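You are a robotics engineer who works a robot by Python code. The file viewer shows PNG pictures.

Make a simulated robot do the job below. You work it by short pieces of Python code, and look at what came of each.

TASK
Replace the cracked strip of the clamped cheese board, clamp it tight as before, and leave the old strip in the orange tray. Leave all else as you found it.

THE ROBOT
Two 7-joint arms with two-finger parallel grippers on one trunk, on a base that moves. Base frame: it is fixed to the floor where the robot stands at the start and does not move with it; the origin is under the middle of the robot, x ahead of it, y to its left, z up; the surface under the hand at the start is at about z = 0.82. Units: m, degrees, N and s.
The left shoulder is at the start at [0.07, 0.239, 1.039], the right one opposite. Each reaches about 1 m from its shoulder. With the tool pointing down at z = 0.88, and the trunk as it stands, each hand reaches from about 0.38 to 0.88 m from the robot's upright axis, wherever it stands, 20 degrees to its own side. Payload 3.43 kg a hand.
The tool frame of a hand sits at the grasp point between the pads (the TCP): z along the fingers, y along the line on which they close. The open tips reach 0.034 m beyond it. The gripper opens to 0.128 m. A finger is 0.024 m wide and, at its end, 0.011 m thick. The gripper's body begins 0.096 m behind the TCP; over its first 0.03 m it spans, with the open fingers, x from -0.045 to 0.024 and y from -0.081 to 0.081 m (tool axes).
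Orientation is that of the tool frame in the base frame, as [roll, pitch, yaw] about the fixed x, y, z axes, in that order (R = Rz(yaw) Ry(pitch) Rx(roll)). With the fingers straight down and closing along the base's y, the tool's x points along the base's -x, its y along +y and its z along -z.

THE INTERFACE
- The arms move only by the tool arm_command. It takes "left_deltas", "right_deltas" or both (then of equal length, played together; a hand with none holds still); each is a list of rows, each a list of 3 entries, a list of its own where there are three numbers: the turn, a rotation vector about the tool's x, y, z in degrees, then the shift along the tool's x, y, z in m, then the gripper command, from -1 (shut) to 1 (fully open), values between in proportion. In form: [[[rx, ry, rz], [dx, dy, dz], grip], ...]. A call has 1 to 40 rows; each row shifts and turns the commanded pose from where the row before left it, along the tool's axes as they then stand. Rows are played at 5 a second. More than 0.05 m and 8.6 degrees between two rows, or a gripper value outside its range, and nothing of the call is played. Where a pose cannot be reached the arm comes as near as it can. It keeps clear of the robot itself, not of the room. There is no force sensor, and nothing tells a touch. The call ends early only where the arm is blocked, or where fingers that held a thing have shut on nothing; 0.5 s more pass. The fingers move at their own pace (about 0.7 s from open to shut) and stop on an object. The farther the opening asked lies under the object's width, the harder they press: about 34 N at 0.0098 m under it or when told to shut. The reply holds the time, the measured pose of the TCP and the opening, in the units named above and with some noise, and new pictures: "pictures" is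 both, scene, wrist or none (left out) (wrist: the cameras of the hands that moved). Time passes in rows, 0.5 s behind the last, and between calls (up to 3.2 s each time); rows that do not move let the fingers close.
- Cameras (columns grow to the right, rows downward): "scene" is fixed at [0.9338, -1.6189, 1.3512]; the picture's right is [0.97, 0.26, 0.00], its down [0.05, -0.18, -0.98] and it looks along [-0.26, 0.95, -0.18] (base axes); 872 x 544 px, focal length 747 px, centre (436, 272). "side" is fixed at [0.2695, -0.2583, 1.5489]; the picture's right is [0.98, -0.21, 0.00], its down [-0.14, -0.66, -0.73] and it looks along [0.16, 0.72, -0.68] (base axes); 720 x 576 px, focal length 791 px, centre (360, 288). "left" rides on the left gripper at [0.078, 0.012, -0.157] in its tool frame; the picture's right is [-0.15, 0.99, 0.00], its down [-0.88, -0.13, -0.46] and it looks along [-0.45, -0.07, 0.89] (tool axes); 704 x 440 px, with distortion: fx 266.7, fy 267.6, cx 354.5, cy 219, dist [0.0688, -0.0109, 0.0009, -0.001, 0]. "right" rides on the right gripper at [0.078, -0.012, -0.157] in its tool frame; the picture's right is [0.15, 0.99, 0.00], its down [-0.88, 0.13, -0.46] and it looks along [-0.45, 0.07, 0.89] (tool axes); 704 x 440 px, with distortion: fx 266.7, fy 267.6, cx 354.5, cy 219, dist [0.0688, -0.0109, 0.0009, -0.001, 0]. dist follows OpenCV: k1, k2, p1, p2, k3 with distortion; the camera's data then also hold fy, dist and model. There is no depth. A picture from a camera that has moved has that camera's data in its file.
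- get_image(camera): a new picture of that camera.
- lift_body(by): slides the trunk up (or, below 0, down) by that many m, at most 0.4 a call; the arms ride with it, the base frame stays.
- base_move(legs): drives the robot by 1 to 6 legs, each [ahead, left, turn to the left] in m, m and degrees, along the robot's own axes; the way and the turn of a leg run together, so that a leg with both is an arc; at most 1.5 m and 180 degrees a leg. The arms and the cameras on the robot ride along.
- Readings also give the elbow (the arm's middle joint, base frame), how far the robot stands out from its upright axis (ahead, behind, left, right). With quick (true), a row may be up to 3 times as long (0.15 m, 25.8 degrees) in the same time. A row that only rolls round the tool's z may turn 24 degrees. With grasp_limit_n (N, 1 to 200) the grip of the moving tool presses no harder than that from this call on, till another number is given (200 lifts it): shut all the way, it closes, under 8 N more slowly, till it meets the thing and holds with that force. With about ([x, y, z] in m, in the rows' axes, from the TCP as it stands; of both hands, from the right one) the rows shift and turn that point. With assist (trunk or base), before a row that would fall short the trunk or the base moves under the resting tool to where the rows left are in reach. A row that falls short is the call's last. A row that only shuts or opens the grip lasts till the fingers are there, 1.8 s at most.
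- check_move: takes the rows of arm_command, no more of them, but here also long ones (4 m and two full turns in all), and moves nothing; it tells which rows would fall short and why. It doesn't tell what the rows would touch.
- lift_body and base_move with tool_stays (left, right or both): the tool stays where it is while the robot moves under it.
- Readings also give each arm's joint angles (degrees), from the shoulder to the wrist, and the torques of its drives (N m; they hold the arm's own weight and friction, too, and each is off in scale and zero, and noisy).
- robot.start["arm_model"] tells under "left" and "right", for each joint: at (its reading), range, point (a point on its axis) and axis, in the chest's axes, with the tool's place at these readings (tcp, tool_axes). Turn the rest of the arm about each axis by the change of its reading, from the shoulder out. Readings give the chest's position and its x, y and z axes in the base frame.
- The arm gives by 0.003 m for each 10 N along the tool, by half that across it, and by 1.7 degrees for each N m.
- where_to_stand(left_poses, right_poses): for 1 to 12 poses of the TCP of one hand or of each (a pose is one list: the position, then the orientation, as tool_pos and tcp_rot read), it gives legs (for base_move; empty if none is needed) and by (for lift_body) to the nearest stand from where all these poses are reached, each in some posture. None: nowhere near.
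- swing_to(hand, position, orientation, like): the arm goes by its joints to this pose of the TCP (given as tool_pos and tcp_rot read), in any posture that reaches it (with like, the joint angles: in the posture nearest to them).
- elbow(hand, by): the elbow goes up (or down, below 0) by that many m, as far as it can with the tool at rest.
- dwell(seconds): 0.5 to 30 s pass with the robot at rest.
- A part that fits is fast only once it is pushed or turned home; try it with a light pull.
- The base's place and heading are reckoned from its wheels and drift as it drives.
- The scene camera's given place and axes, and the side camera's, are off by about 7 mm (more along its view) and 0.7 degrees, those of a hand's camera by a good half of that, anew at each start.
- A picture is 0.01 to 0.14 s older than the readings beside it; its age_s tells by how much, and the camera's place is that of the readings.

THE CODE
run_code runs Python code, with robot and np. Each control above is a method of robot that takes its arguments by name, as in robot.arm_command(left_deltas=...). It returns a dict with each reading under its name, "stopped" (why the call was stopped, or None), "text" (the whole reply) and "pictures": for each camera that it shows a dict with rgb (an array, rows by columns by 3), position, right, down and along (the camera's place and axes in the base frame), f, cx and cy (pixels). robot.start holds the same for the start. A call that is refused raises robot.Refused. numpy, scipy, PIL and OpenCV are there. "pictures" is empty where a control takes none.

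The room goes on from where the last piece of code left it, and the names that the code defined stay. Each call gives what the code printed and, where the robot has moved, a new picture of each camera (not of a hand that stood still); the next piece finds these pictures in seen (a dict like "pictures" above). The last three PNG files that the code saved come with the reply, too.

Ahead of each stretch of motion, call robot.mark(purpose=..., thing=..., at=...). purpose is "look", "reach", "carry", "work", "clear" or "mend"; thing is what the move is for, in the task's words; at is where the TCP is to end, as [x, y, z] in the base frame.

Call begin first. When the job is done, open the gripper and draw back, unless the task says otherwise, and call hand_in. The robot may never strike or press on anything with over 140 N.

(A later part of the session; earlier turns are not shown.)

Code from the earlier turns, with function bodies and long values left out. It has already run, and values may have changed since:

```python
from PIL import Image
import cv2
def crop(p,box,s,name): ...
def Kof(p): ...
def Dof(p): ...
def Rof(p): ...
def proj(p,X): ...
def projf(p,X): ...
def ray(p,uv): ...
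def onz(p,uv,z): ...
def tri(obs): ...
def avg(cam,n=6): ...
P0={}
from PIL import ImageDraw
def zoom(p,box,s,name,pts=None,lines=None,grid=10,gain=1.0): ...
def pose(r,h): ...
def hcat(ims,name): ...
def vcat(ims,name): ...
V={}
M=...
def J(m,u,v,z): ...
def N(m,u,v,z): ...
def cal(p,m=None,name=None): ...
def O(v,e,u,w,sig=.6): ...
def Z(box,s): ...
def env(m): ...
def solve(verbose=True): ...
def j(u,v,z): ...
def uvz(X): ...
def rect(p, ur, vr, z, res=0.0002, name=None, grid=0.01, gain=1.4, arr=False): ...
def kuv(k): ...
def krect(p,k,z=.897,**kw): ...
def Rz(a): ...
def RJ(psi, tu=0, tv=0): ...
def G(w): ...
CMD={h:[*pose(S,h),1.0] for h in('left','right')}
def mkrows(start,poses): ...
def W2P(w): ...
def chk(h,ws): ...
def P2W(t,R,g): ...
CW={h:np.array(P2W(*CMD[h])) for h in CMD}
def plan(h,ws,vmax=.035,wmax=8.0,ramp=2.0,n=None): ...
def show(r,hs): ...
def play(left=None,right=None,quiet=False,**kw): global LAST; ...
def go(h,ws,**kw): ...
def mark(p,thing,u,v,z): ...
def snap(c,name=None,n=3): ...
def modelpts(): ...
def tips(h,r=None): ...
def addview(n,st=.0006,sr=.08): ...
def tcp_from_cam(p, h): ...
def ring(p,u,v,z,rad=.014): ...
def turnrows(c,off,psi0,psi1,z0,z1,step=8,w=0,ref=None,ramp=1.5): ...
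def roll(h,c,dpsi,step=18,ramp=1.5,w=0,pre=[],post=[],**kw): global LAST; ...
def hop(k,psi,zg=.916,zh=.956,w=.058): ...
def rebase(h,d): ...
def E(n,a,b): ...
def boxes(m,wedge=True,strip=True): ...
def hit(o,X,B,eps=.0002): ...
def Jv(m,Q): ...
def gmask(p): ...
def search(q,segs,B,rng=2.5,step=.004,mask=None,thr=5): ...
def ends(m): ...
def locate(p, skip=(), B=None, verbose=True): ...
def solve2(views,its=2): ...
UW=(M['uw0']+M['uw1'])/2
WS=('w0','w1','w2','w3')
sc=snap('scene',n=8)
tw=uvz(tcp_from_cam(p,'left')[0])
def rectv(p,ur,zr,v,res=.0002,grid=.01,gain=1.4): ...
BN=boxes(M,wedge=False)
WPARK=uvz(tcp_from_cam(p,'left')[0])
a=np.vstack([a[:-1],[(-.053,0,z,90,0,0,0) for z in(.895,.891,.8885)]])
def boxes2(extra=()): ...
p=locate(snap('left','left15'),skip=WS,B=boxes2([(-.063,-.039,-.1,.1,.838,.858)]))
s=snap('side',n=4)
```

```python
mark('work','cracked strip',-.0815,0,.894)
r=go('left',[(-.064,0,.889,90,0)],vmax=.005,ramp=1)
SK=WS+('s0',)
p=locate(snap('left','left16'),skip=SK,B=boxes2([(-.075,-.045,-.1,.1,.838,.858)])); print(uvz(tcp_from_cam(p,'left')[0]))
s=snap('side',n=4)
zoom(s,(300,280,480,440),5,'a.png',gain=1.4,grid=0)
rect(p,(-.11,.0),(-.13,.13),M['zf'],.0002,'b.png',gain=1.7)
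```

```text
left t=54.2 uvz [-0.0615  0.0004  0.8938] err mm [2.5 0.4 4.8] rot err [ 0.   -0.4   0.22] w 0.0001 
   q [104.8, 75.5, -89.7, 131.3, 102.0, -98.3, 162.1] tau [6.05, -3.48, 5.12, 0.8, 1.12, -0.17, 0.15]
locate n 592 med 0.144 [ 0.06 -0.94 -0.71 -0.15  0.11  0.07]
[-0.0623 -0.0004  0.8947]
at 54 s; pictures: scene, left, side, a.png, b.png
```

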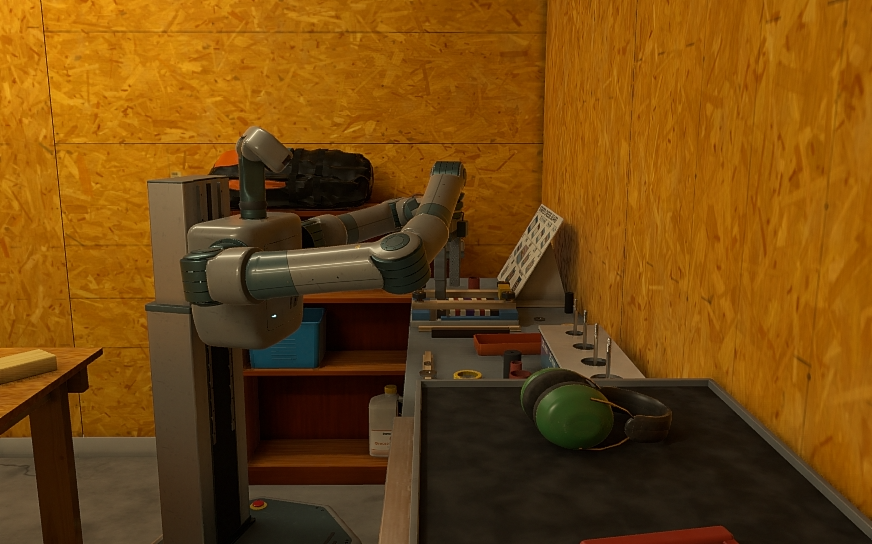

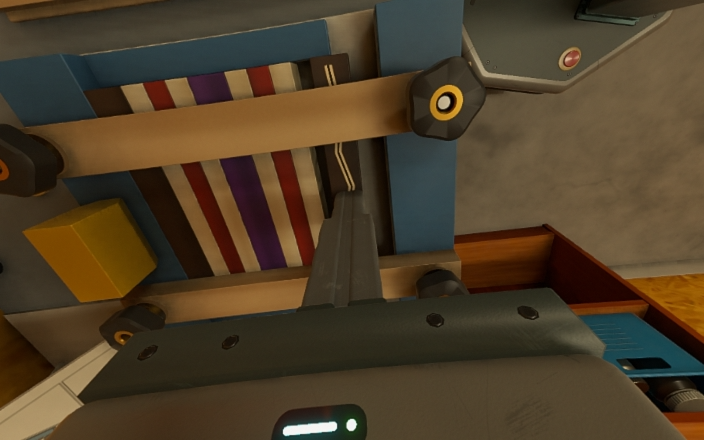

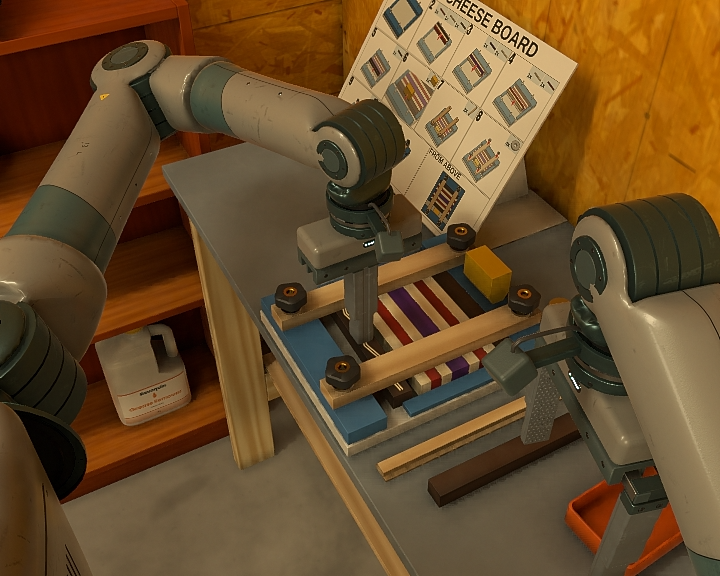

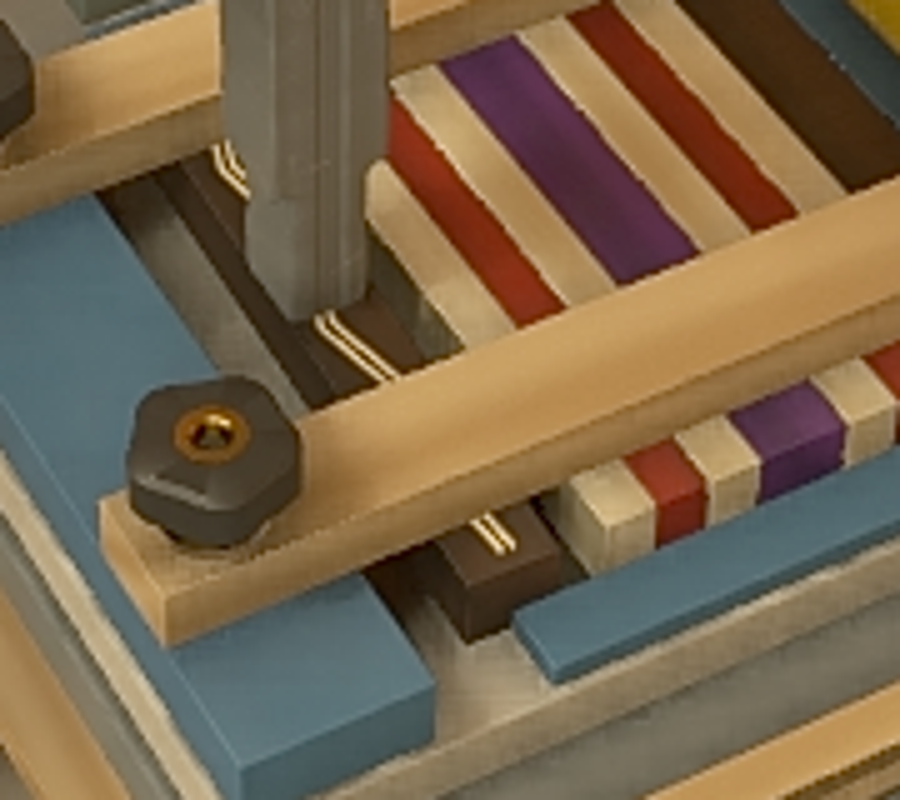

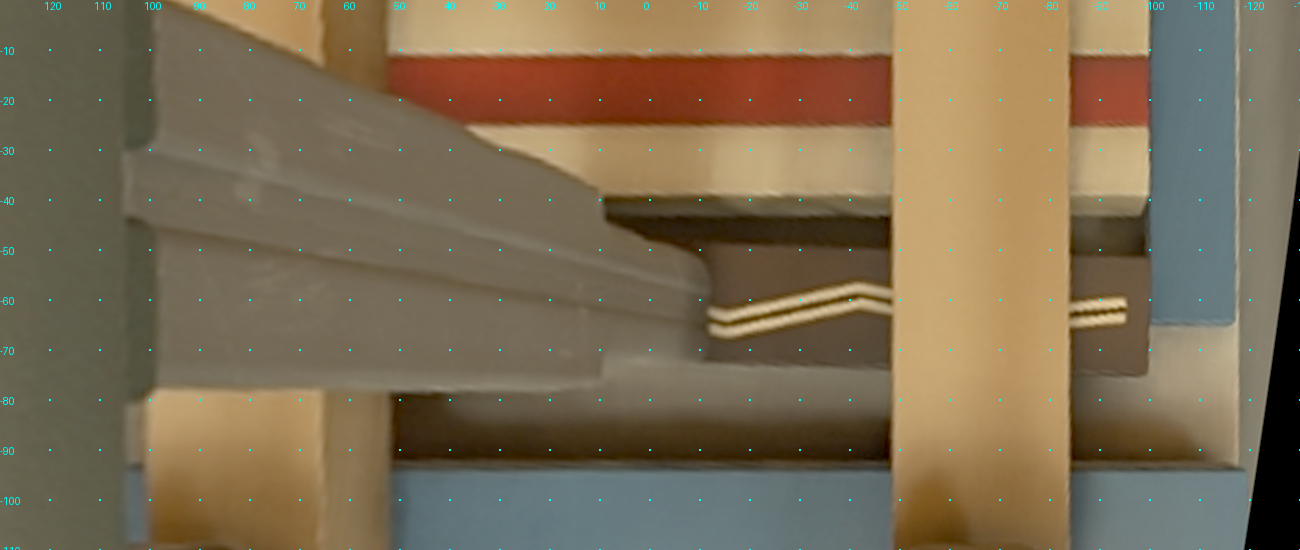

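```python
r=go('left',[(-.0835,0,.889,92,0)],vmax=.005,ramp=1)
p=locate(snap('left','left17'),skip=SK+('uf1b',),B=boxes2([(-.093,-.066,-.1,.1,.838,.858)])); print(uvz(tcp_from_cam(p,'left')[0]))
s=snap('side',n=4)
zoom(s,(280,260,480,440),5,'a.png',gain=1.4,grid=0)
rect(p,(-.11,.0),(-.13,.13),M['zf'],.0002,'b.png',gain=1.7)
```

```text
left t=55.6 uvz [-0.0819 -0.0001  0.8931] err mm [ 1.6 -0.1  4.1] rot err [-0.09 -0.4  -0.18] w 0.0001 
   q [105.1, 76.7, -89.0, 134.5, 103.0, -98.4, 165.8] tau [6.35, -2.52, 5.15, 1.12, 1.3, -0.49, 0.18]
locate n 588 med 0.16000000000000003 [ 1.12 -0.09 -0.37 -0.23  0.16  0.06]
[-0.0812 -0.0003  0.8946]
at 56 s; pictures: scene, left, side, a.png, b.png
```

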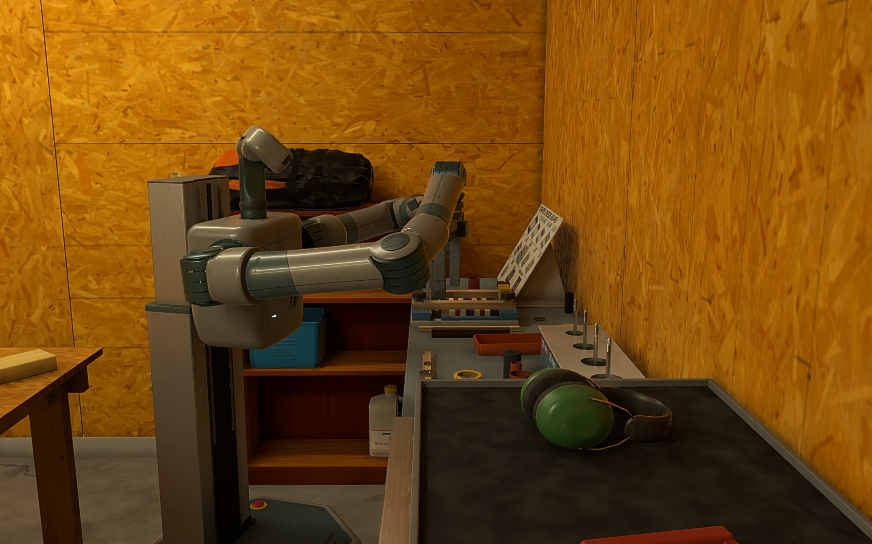

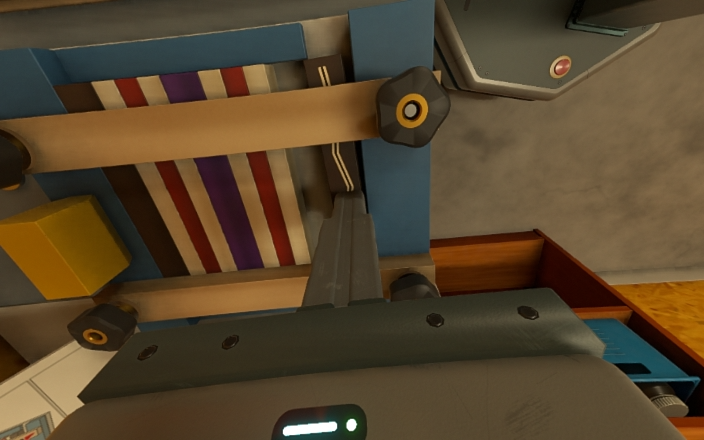

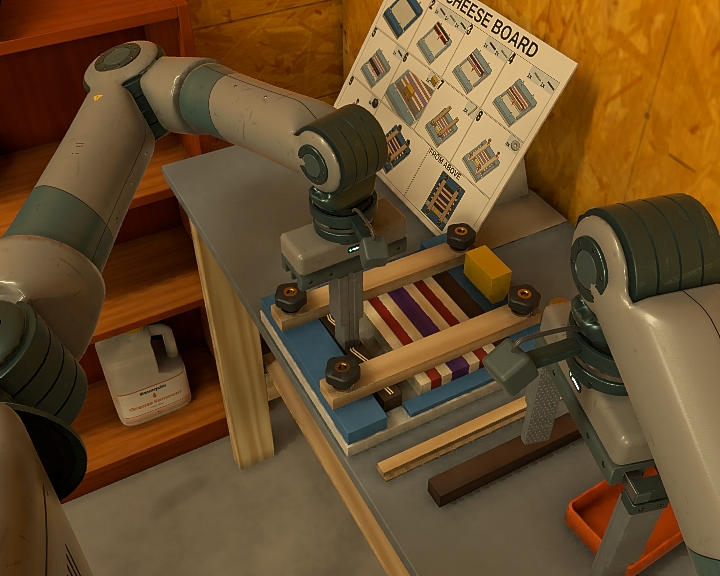

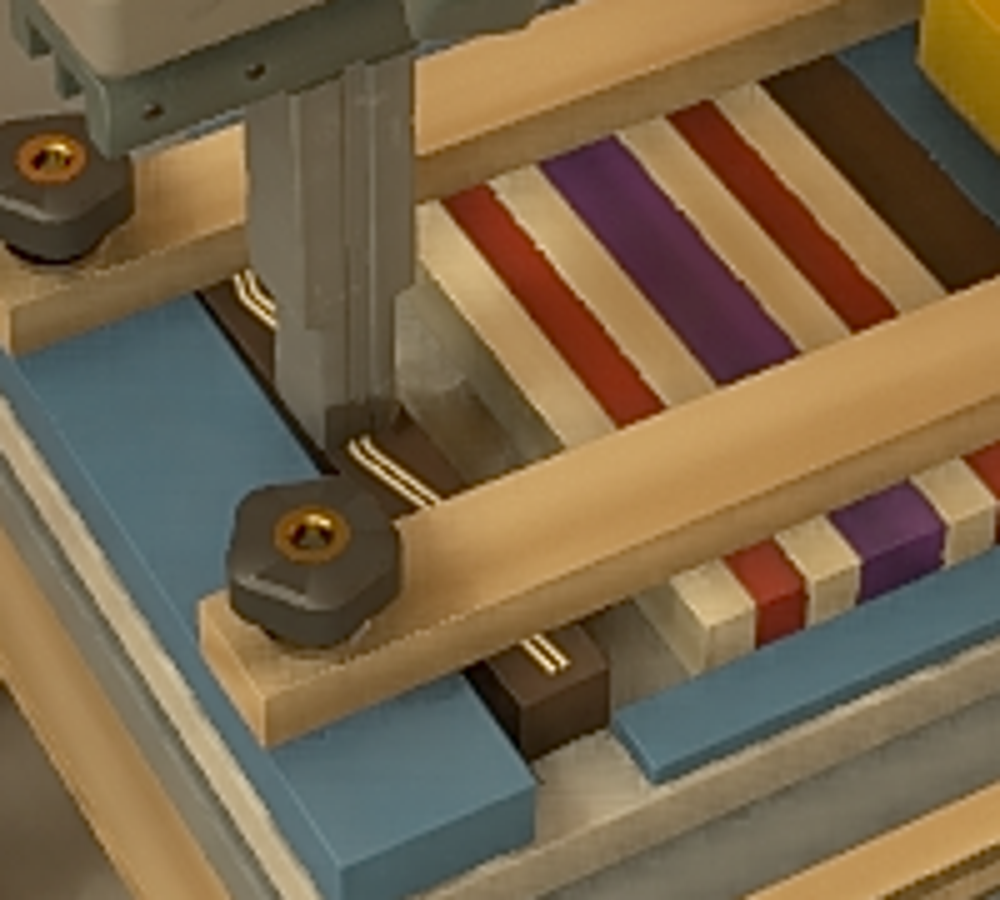

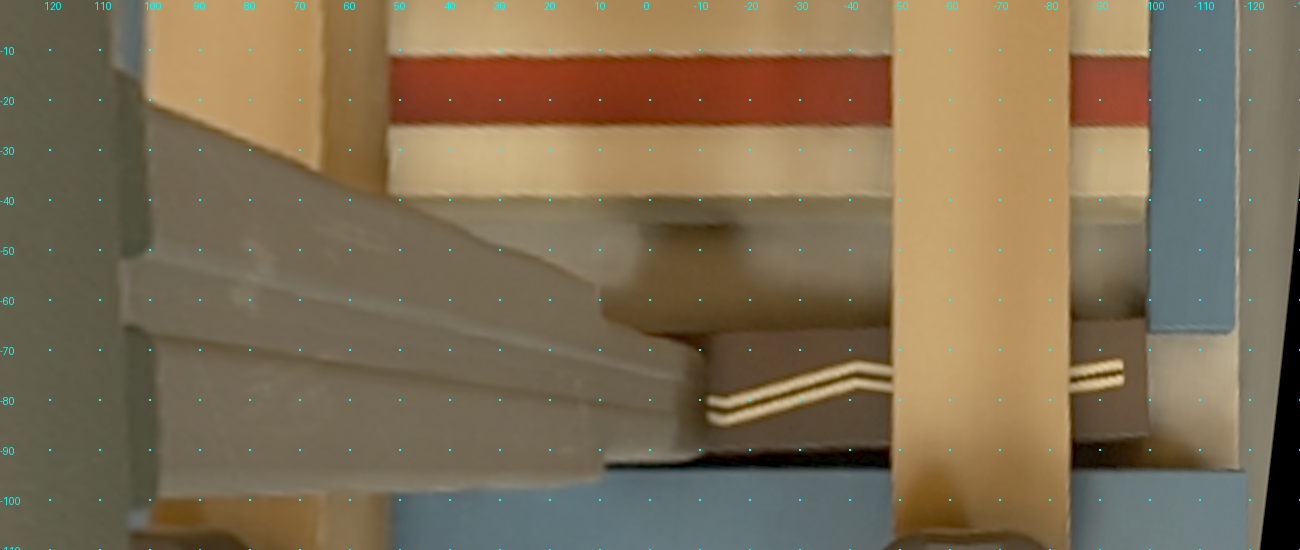

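```python
CW['right'][:3]=uvz(CMD['right'][0]); CW['right'][3]=-M['th']
nc=uvz([M['nx'],M['ny'],0]); npsi=M['nth']-M['th']; print(nc,npsi)
g=nc[:2]+Rz(npsi)[:2,:2]@[-.07,0]; print(g)
print(chk('right',[(*g,.9,npsi,.046),(*g,.857,npsi,.046),(*g,.885,npsi,.046),(-.079,-.31,.885,90,0),(-.079,-.137,.877,90,0),(-.079,-.11,.877,90,0),(-.079,-.14,.95,90,0),(-.2,-.55,1.0,30,.1)]))
mark('reach','new strip',*g,.8575)
r=play(left=plan('left',[(-.0815,0,.897,92,0),(-.080,0,.955,90,.046)],vmax=.012),right=plan('right',[(g[0],g[1]-.012,.925,npsi-1,.055),(*g,.892,npsi,.046)],vmax=.025))
p=snap('right','right1'); s=snap('side',n=4)
BO=boxes2([(-.093,-.064,-.1,.1,.838,.858)])
p=locate(p,skip=SK+('uf1b',),B=BO); t,R=tcp_from_cam(p,'right'); print(P2W(t,R,0))
rect(p,(-.13,.13),(-.26,-.08),.839,.00025,'a.png',gain=1.6)
pl=locate(snap('left','left18'),skip=SK+('uf1b',),B=BO)
rect(pl,(-.11,.0),(-.15,.13),M['zf'],.0002,'b.png',gain=1.7)
```

```text
[ 0.0104 -0.212   0.    ] -0.48347561233130776
[-0.0596 -0.2114]
right hand would fall short: row 6 (row 6: the arm would meet the other arm; short by 0.029 m and 0.0 degrees; another posture of the arm reaches the last pose; with assist the robot looks for a place from which the rows are in reach)
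left t=58.7 uvz [-0.0802  0.0008  0.9549] err mm [-0.2  0.8 -0.1] rot err [0.2  0.3  0.32] w 0.0453 
   q [111.1, 74.0, -85.1, 130.3, 111.2, -105.3, 164.9] tau [8.94, -3.74, 9.35, -2.74, -0.01, -0.14, 0.07]
right t=58.7 uvz [-0.0602 -0.2111  0.8918] err mm [-0.6  0.3 -0.2] rot err [ 0.1   0.2  -0.19] w 0.0473 
   q [98.8, -7.0, -85.5, 90.2, 98.7, -93.1, 83.2] tau [19.04, 2.06, 13.35, 0.39, 0.51, -0.06, -0.04]
locate n 343 med 0.196 [-0.2  -0.27  0.03  0.07 -0.17 -0.  ]
[np.float64(-0.061277613070807625), np.float64(-0.21059323422664675), np.float64(0.8921911998637183), np.float64(-0.569588387951943), 0.064, 0, 0]
locate n 632 med 0.144 [-0.78 -0.11 -0.14 -0.2   0.16  0.11]
at 59 s; pictures: scene, right, left, side, a.png, b.png
```

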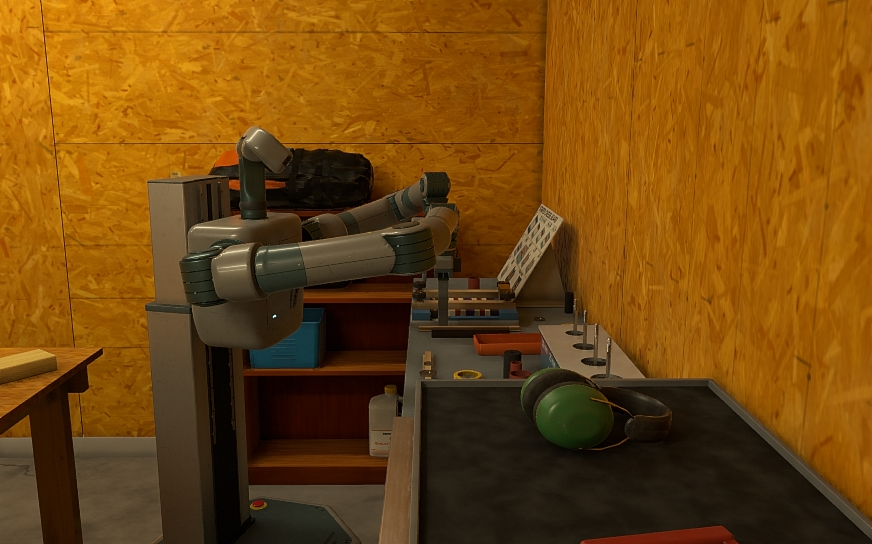

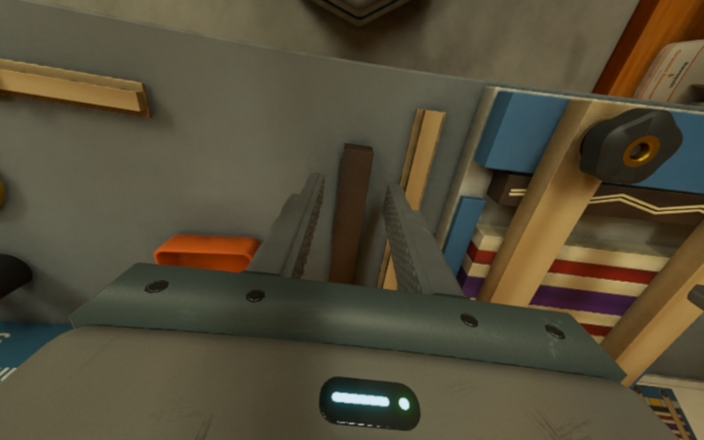

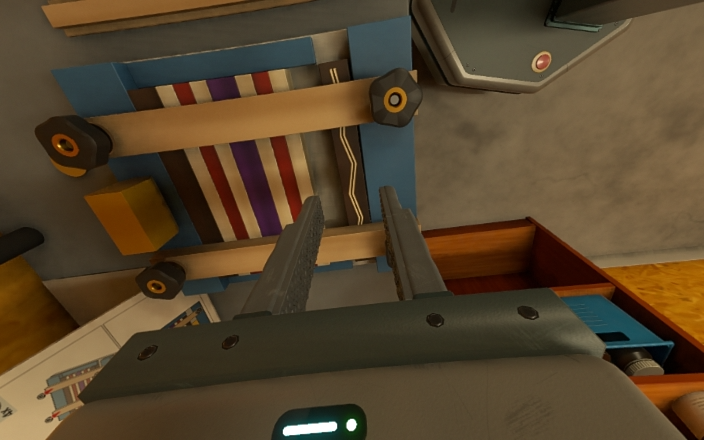

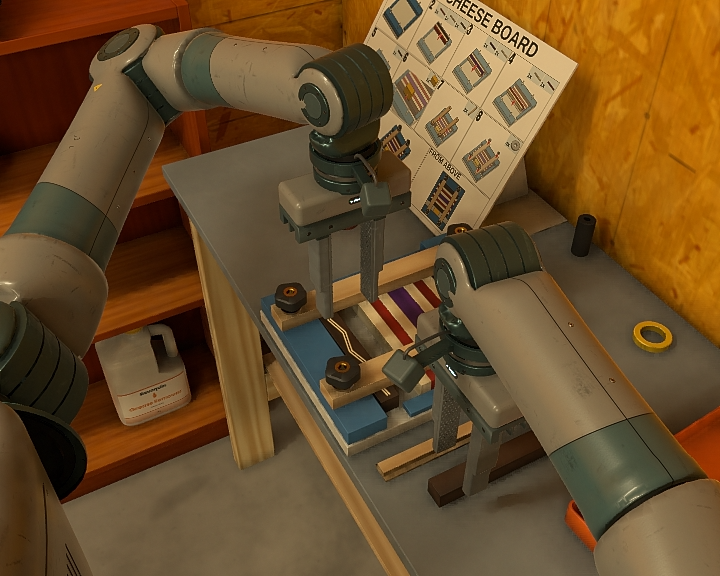

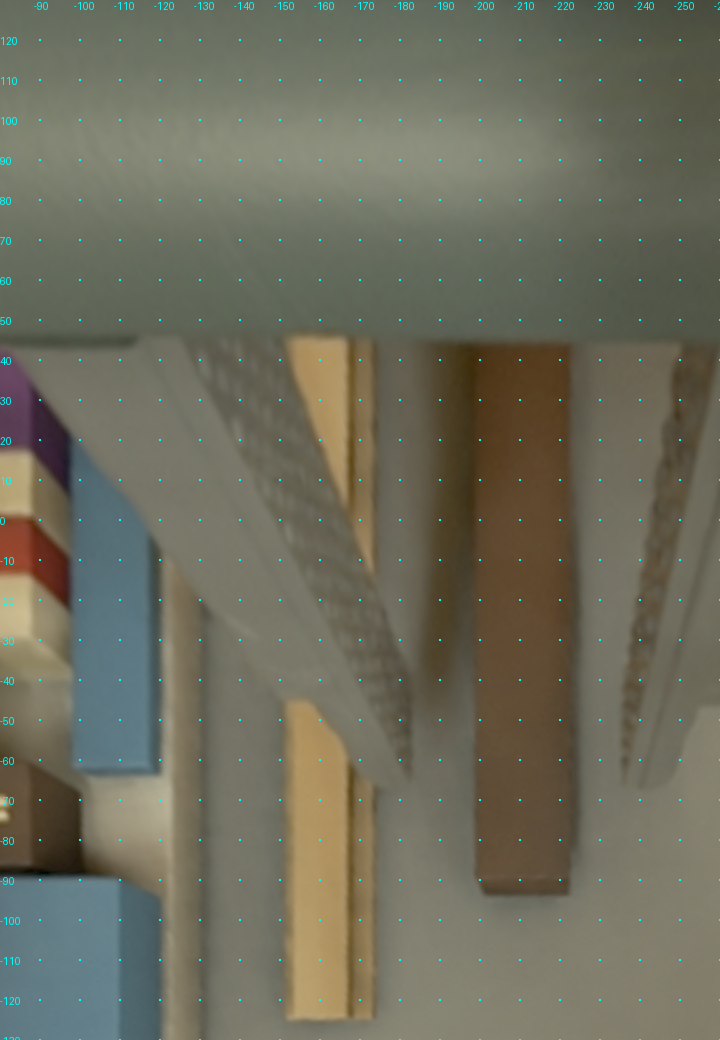

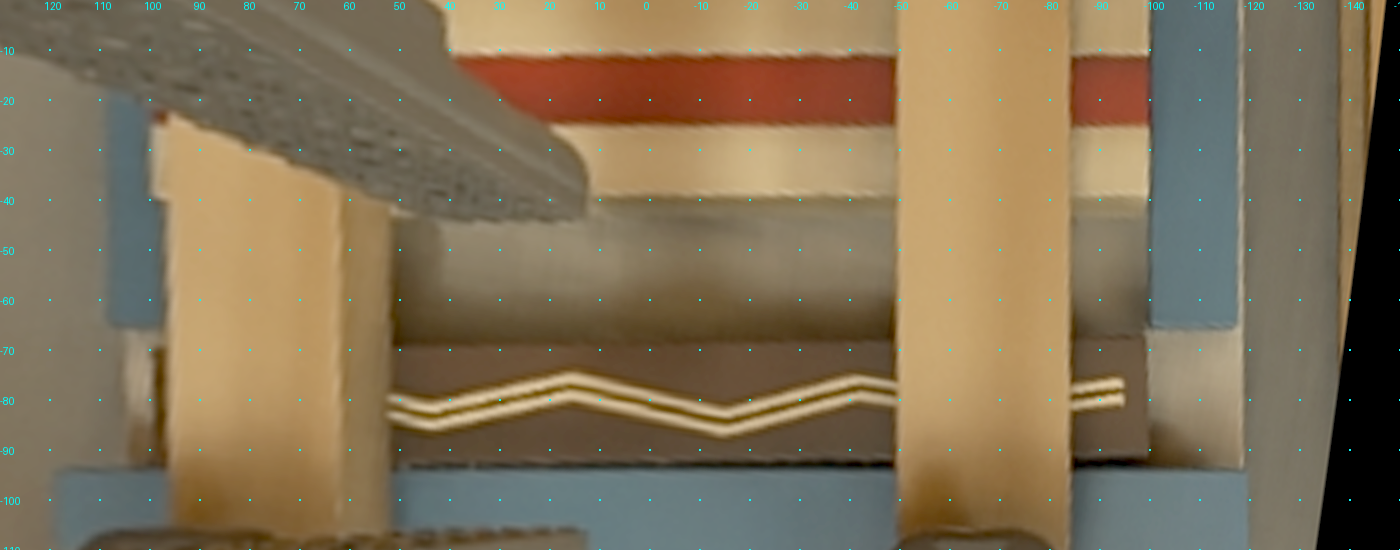

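```python
a=plan('right',[(-.0585,-.2114,.8575,-.2,.044)],vmax=.015); b=a[-1].copy(); b[4]=0
r=play(right=np.vstack([a,b]))
assert .02<r['right_gripper_width']<.026
p=locate(snap('right','right2'),skip=SK+('uf1b',),B=BO); t,R=tcp_from_cam(p,'right'); RG=uvz(t); print(np.array(P2W(t,R,0))); PR2=p
mark('carry','new strip',-.079,-.137,.878)
a=plan('right',[(-.0585,-.212,.878,2,0),(-.066,-.247,.888,30,0),(-.075,-.296,.888,60,0),(-.079,-.304,.883,90,0)],vmax=.02,wmax=7)
print((a[:,1]+.171*np.sin(np.radians(a[:,3]))+.012*np.cos(np.radians(a[:,3]))))
r=play(right=a)
p=snap('right','right3'); s=snap('side',n=4); sc=snap('scene',n=6)
pl=locate(snap('left','left19'),skip=SK+('uf1b',),B=BO)
def boxlines(q,c,R,h):
    C=np.array([[x,y,z] for x in(-1,1) for y in(-1,1) for z in(-1,1)])*h@R.T+c; uv=projf(q,C)
    return [[uv[a],uv[b]] for a in range(8) for b in range(a) if bin(a^b).count('1')==1]
cs=j(-.080,-.304+.0705,.829+.0255); 
zoom(s,(340,370,560,576),5,'a.png',lines=boxlines(s,cs,Rz(M['th']),[.012,.1,.01]),gain=1.5,grid=0)
zoom(sc,(400,280,480,360),11,'b.png',lines=boxlines(sc,cs,Rz(M['th']),[.012,.1,.01]),gain=1.7,grid=0)
vcat([rect(pl,(-.11,-.04),(-.16,-.06),.863,.0002,gain=1.7),hcat([zoom(PR2,(300,140,410,300),4,None,gain=1.6),zoom(p,(300,140,410,300),4,None,gain=1.6)],None)],'c.png')
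```

```text
right t=60.5 uvz [-0.0592 -0.2112  0.8589] err mm [-0.7  0.2  1.4] rot err [-0.1   0.1  -0.08] w 0.023 
   q [96.1, -7.1, -87.7, 90.7, 95.9, -91.4, 83.0] tau [18.72, 0.24, 12.53, -0.13, 0.44, -0.07, -0.05]
locate n 269 med 0.244 [-0.22 -0.53 -0.79  0.18 -0.1  -0.03]
[-0.0596 -0.2109  0.8592 -0.186   0.064   0.      0.    ]
[-0.1992 -0.195  -0.1817 -0.1706 -0.1609 -0.1527 -0.1471 -0.1457 -0.1457
 -0.1445 -0.1397 -0.1355 -0.1331 -0.1323 -0.1327 -0.133 ]
right t=64.1 uvz [-0.0799 -0.305   0.8845] err mm [-0.9 -1.   1.5] rot err [-0.2  -0.1  -0.28] w 0.0231 
   q [94.1, 5.2, -81.5, 103.5, 95.8, -97.7, -5.9] tau [19.12, 0.37, 13.16, 0.14, 0.43, 0.03, -0.07]
locate n 635 med 0.13999999999999999 [-0.71 -0.22 -0.13 -0.18  0.16  0.11]
at 64 s; pictures: scene, right, side, a.png, b.png, c.png
```

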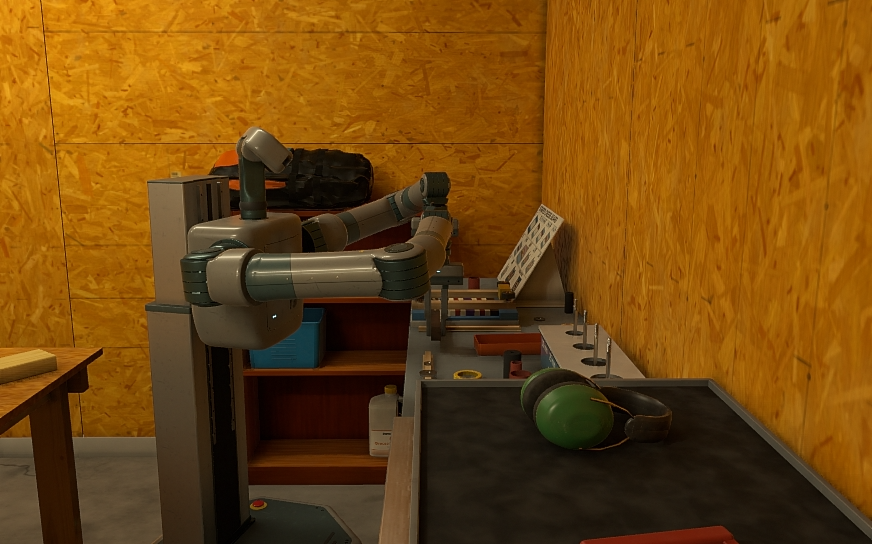

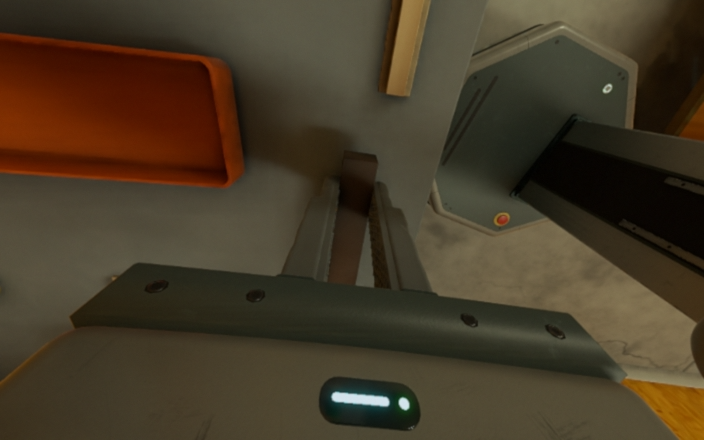

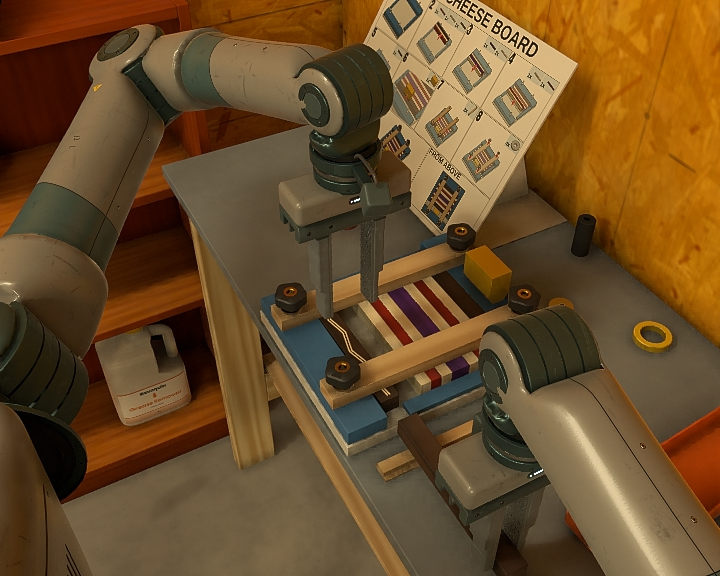

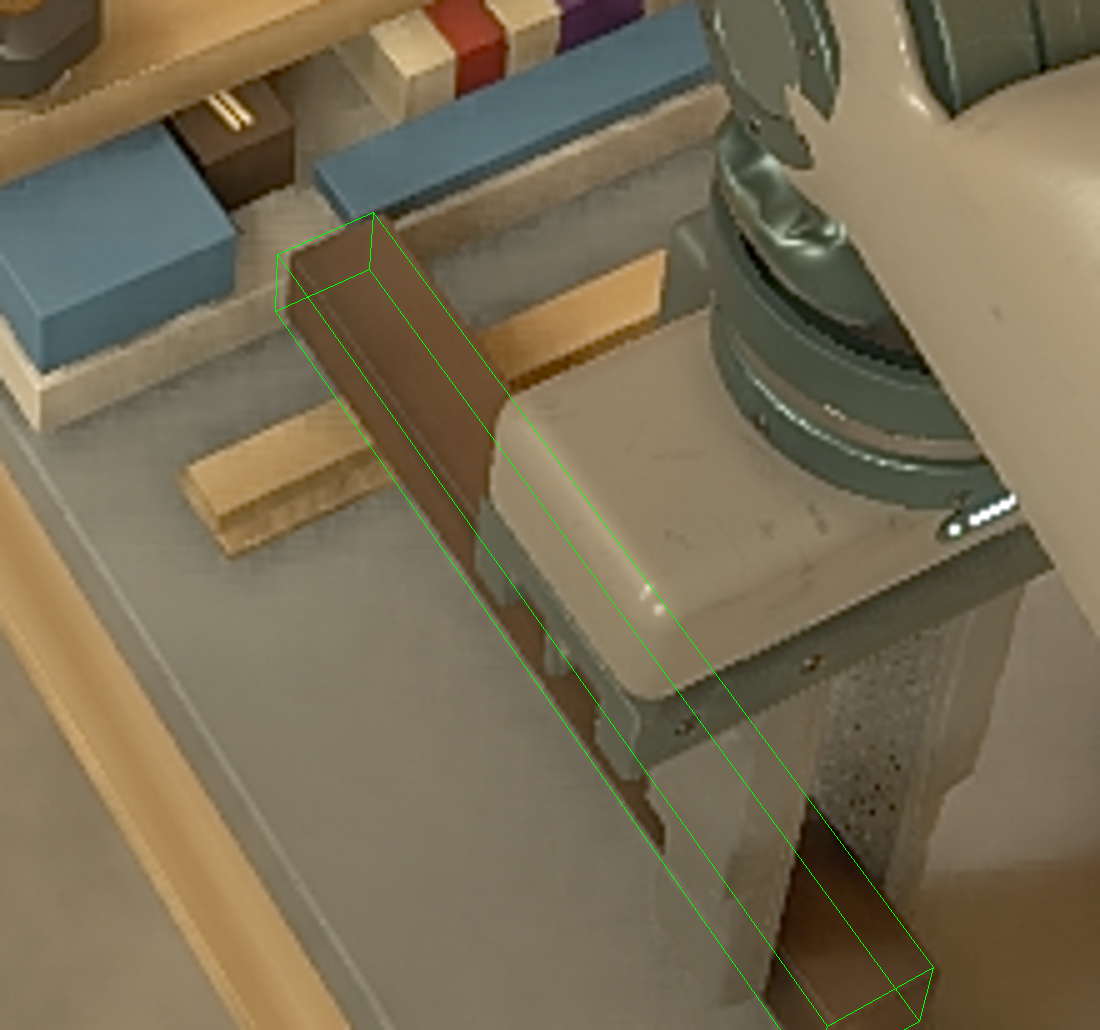

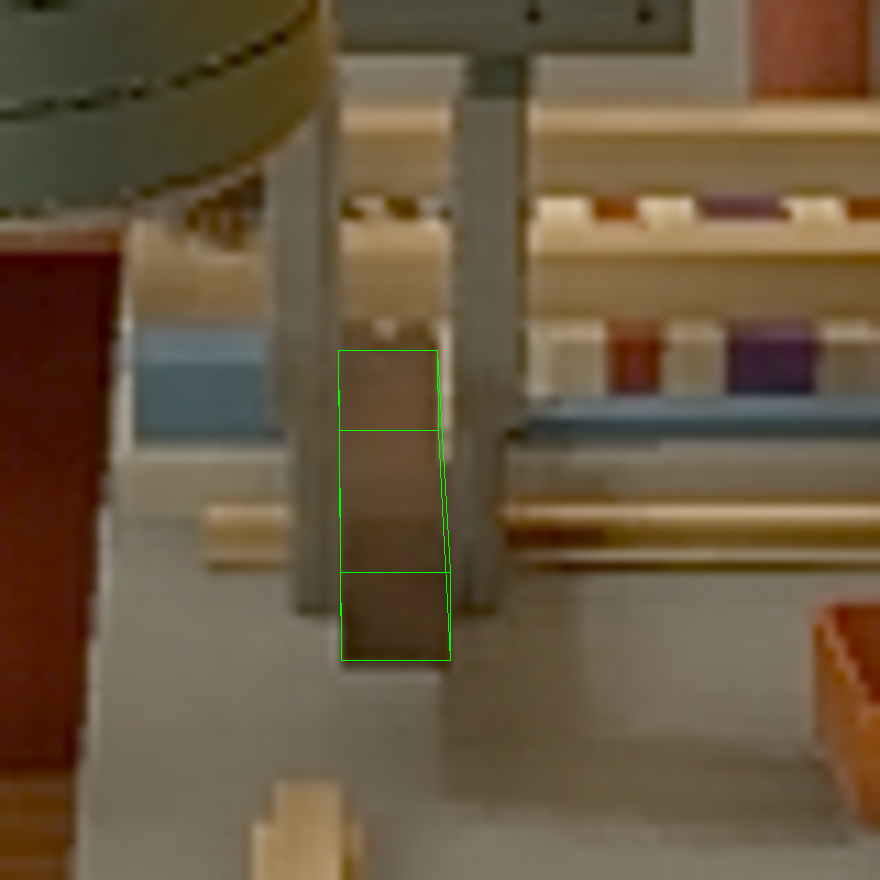

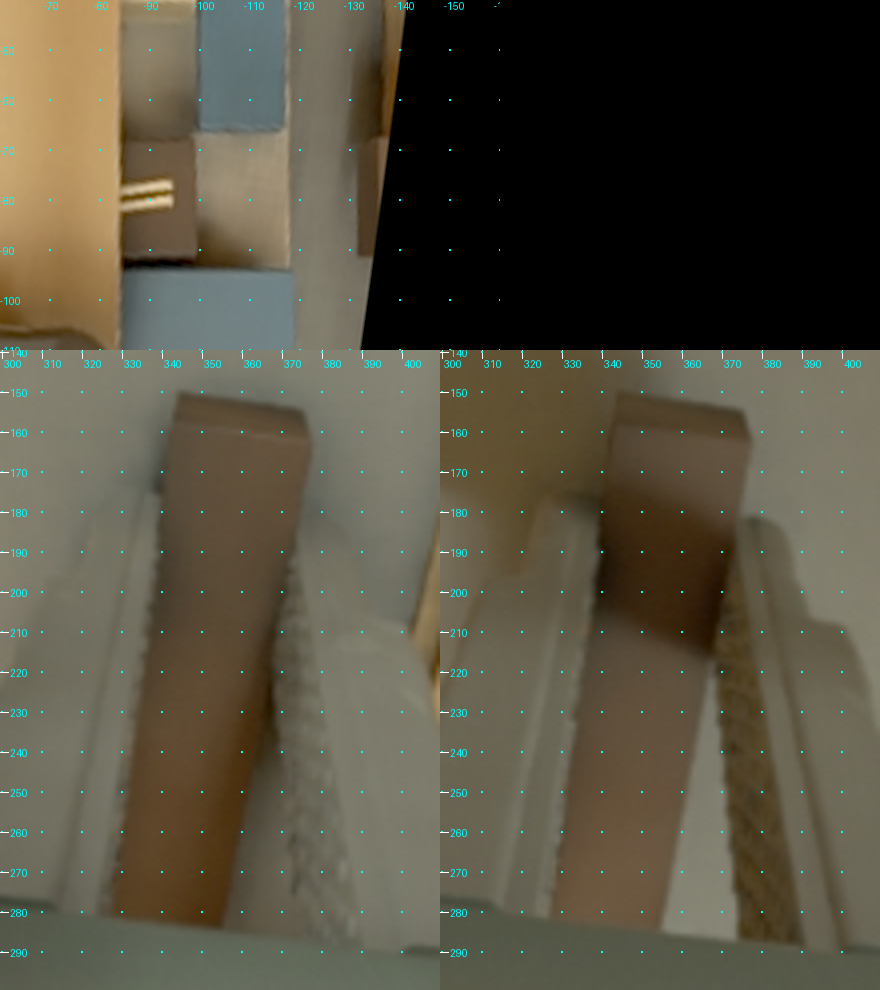

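```python
def sl(c): return locate(c,skip=SK+('uf1b',),B=BO)
zoom(s,(375,380,445,450),14,'a.png',gain=1.5,grid=5,pts=projf(s,np.array([j(M['uf1'],-M['vf'],M['zf']),j(M['uf1'],-M['vf'],.838),j(M['ur0'],-M['vf'],M['zr']),j(M['ur0'],-M['vr'],M['zr']),j(-.0915,-.0997,.858),j(-.0675,-.0997,.858)]+[onz(pl,projf(pl,j(u,-.1315,.863)),z) for u in(-.0673,-.0913) for z in(.858,.861,.864)])))
rect(cal(V['right3']),(-.05,.3),(-.45,-.25),.85,.0005,'b.png',grid=.02)
```

```text
at 64 s; pictures: a.png, b.png
```

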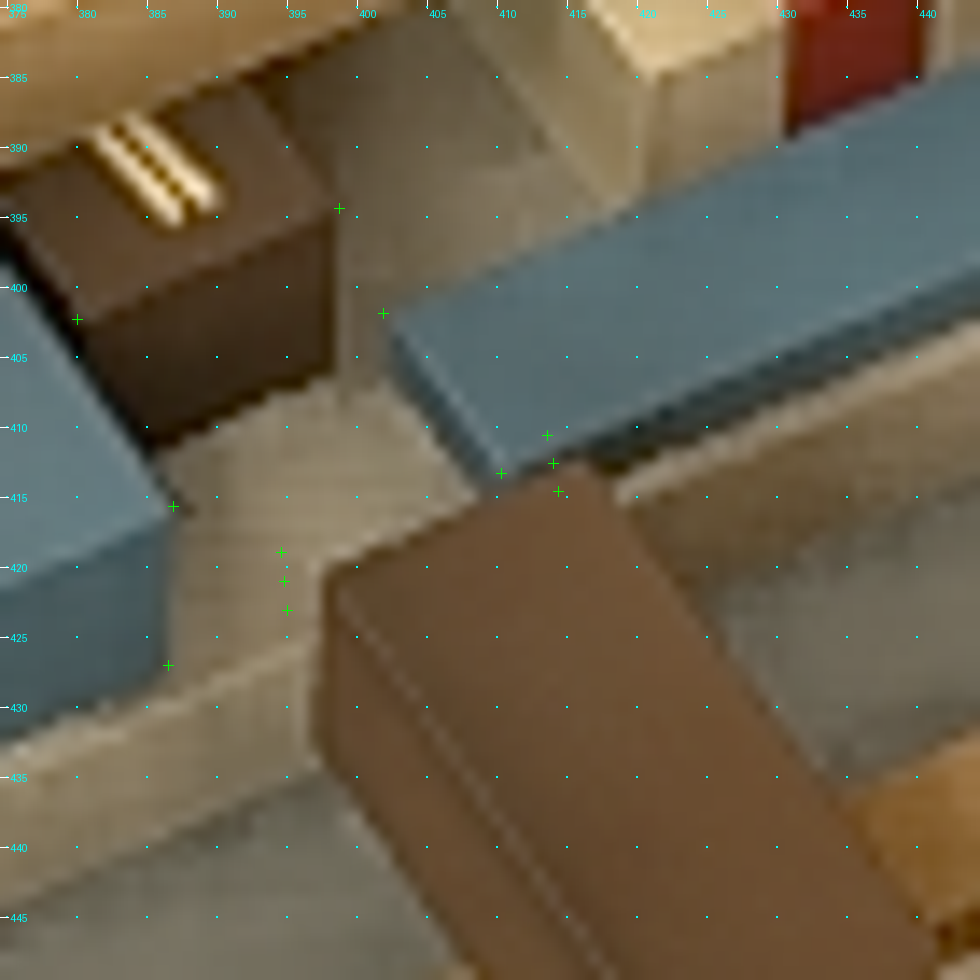

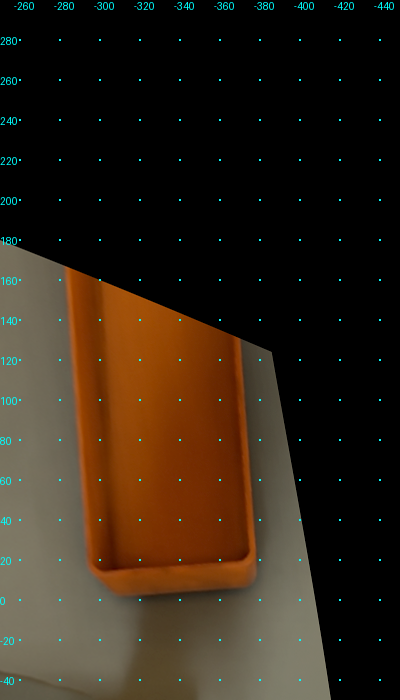

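```python
s=snap('side',n=4); pl=sl(snap('left','left19')); print(s['age_s'],pl['age_s'],robot.get_image(camera='left')['taken'])
s=locate(s,skip=SK+('uf1b',),B=BO)
zoom(s,(375,380,445,450),12,'a.png',gain=1.5,grid=5,pts=projf(s,np.array([j(M['uf1'],-M['vf'],M['zf']),j(M['uf1'],-M['vf'],.838),j(M['ur0'],-M['vf'],M['zr']),j(M['ur0'],-M['vr'],M['zr']),j(-.0915,-.0997,.858),j(-.0675,-.0997,.858)]+[onz(pl,projf(pl,j(u,-.1315,.863)),z) for u in(-.0673,-.0913) for z in(.858,.861,.864)])))
vcat([zoom(pl,(280,0,370,70),9,None,gain=1.6),zoom(V['left18'],(280,0,370,40),9,None,gain=1.6)],'b.png')
```

```text
locate n 634 med 0.13999999999999999 [-0.7  -0.26 -0.12 -0.17  0.17  0.11]
0.099 0.017 
locate n 678 med 0.148 [-0.21 -1.61  2.26  0.1  -0.02 -0.04]
at 64 s; pictures: a.png, b.png
```

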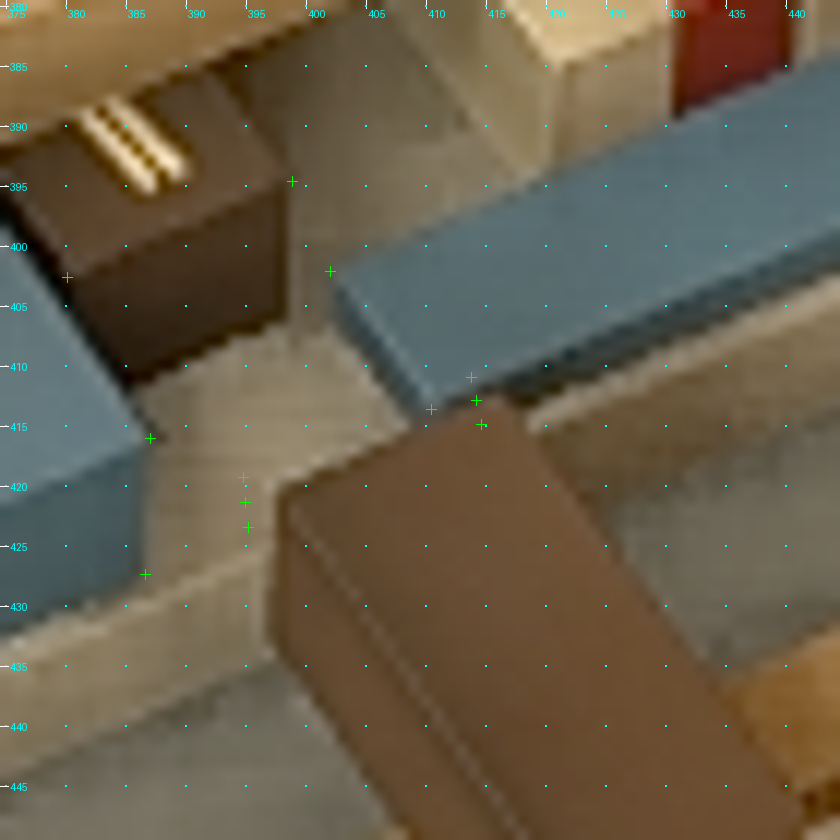

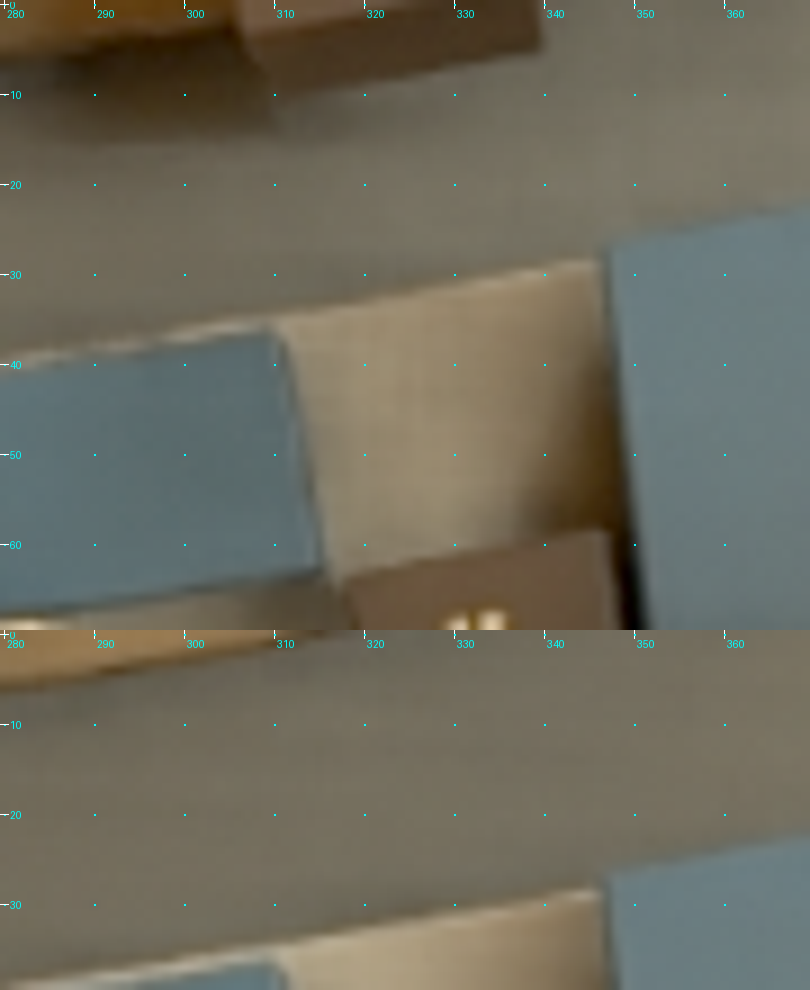

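```python
for a,b in [((339.7,4.8),(396.9,432.5)),((306,3),(416,412))]:
    X,e=tri([(pl,a),(s,b)]); print(uvz(X),e)
X,e=tri([(pl,(347.3,58.3)),(s,(380.3,402.9))]); print('old top near',uvz(X),e)
X,e=tri([(pl,(317.3,63.8)),(s,(398.7,394.8))]); print('old top far',uvz(X),e)
```

```text
[-0.0906 -0.1352  0.8448] [array([-0.3, -0.1]), array([-0.3,  0. ])]
[-0.0673 -0.1352  0.8664] [array([-0.3, -0.1]), array([-0.2,  0. ])]
old top near [-0.0914 -0.0995  0.8573] [array([-0.2, -0.1]), array([-0.1,  0. ])]
old top far [-0.0669 -0.099   0.8567] [array([0.4, 0.1]), array([ 0.3, -0. ])]
at 64 s; pictures: none, as the robot has not moved
```

```python
sc=snap('scene',n=8)
scl=locate(sc,skip=SK+('uf1b',),B=np.vstack([BO,[(-.11,-.05,-.34,-.13,.84,1.0)]]))
print(scl['dx'])
def rectS(q,v,zr,ur=(-.15,.0)): return rectv(q,ur,zr,v,res=.00025,gain=1.7)
vcat([hcat([rectS(scl,-.335,(.82,.88)),rectS(scl,-.12,(.81,.87))],None),hcat([rectS(s,-.335,(.82,.88)),rectS(scl,-.1352,(.82,.88))],None),hcat([rectS(cal(P0['scene']),-.223,(.80,.86)),rectS(cal(P0['side']),-.223,(.80,.86))],None),hcat([rectS(dict(scl,rgb=P0['scene']['rgb']),-.223,(.80,.86)),rectS(dict(s,rgb=P0['side']['rgb']),-.223,(.80,.86))],None)],'a.png')
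```

```text
locate n 429 med 0.136 [-0.77 -1.53  1.44  0.06 -0.03  0.05]
[-0.7659 -1.5267  1.4354  0.058  -0.0294  0.0545]
at 64 s; pictures: a.png
```

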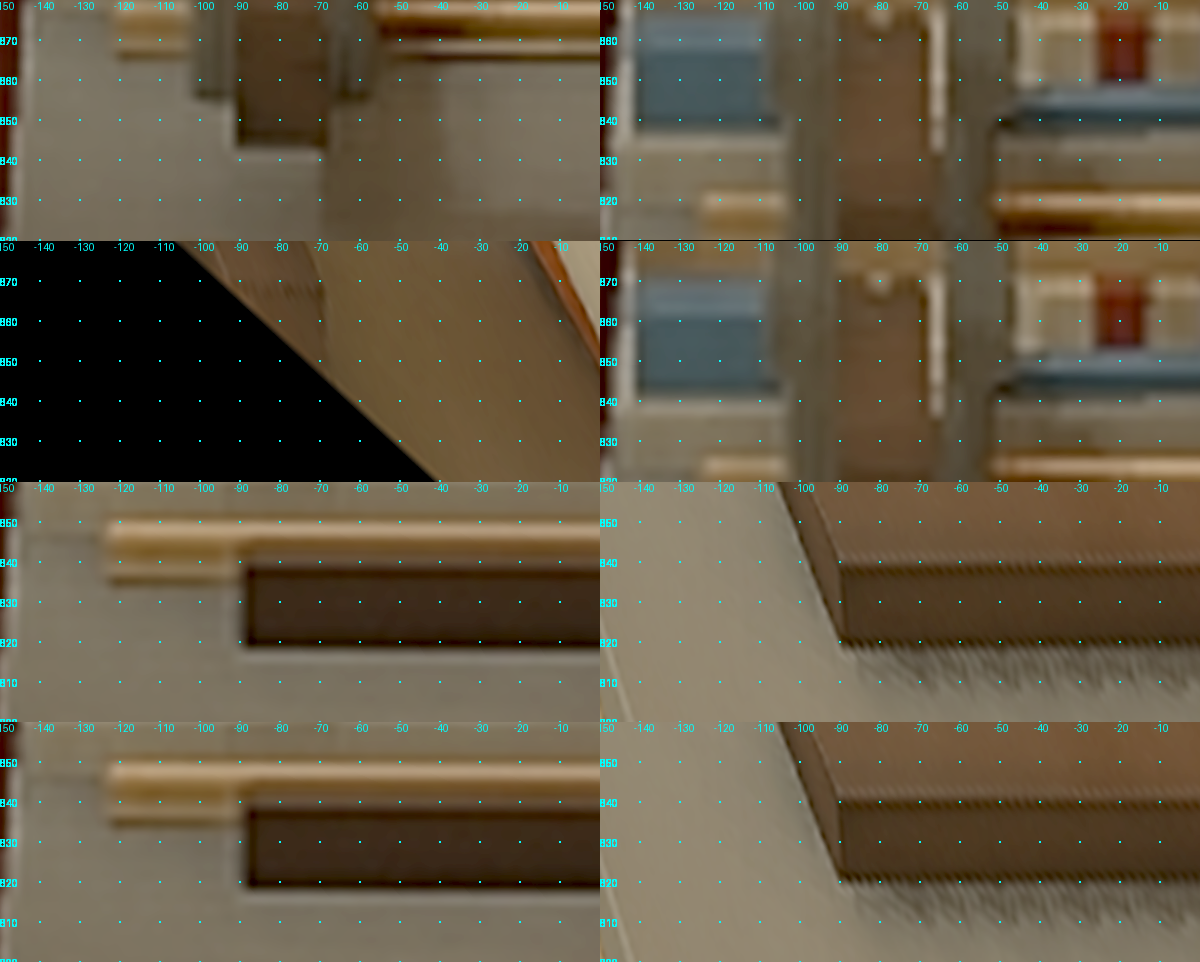

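```python
r=go('right',[(-.079,-.286,.8795,90,0,-.6,0),(-.079,-.273,.8768,90,0,-.9,0),(-.079,-.235,.8768,90,0,-.9,0)],vmax=.007)
s=locate(snap('side',n=4),skip=SK+('uf1b',),B=BO); pl=sl(snap('left','left20')); p=snap('right','right4')
zoom(s,(240,260,520,520),4,'a.png',gain=1.5,grid=0)
rect(pl,(-.11,.0),(-.15,.15),M['zf'],.00022,'b.png',gain=1.7)
hcat([zoom(PR2,(300,140,410,300),4,None,gain=1.6),zoom(p,(300,140,410,300),4,None,gain=1.6)],'c.png')
```

```text
right t=66.9 uvz [-0.0807 -0.2347  0.8781] err mm [-1.7  0.3  1.3] rot err [ 0.    0.1  -0.28] w 0.0231 
   q [94.9, -4.1, -83.0, 96.8, 95.5, -96.7, -3.6] tau [18.1, -0.31, 13.39, 0.12, 0.61, 0.22, -0.07]
locate n 494 med 0.17200000000000001 [ 0.51  2.77  3.39 -0.13  0.02  0.15]
locate n 634 med 0.148 [-0.51 -2.35 -0.35  0.11  0.19  0.34]
at 67 s; pictures: scene, right, side, a.png, b.png, c.png
```

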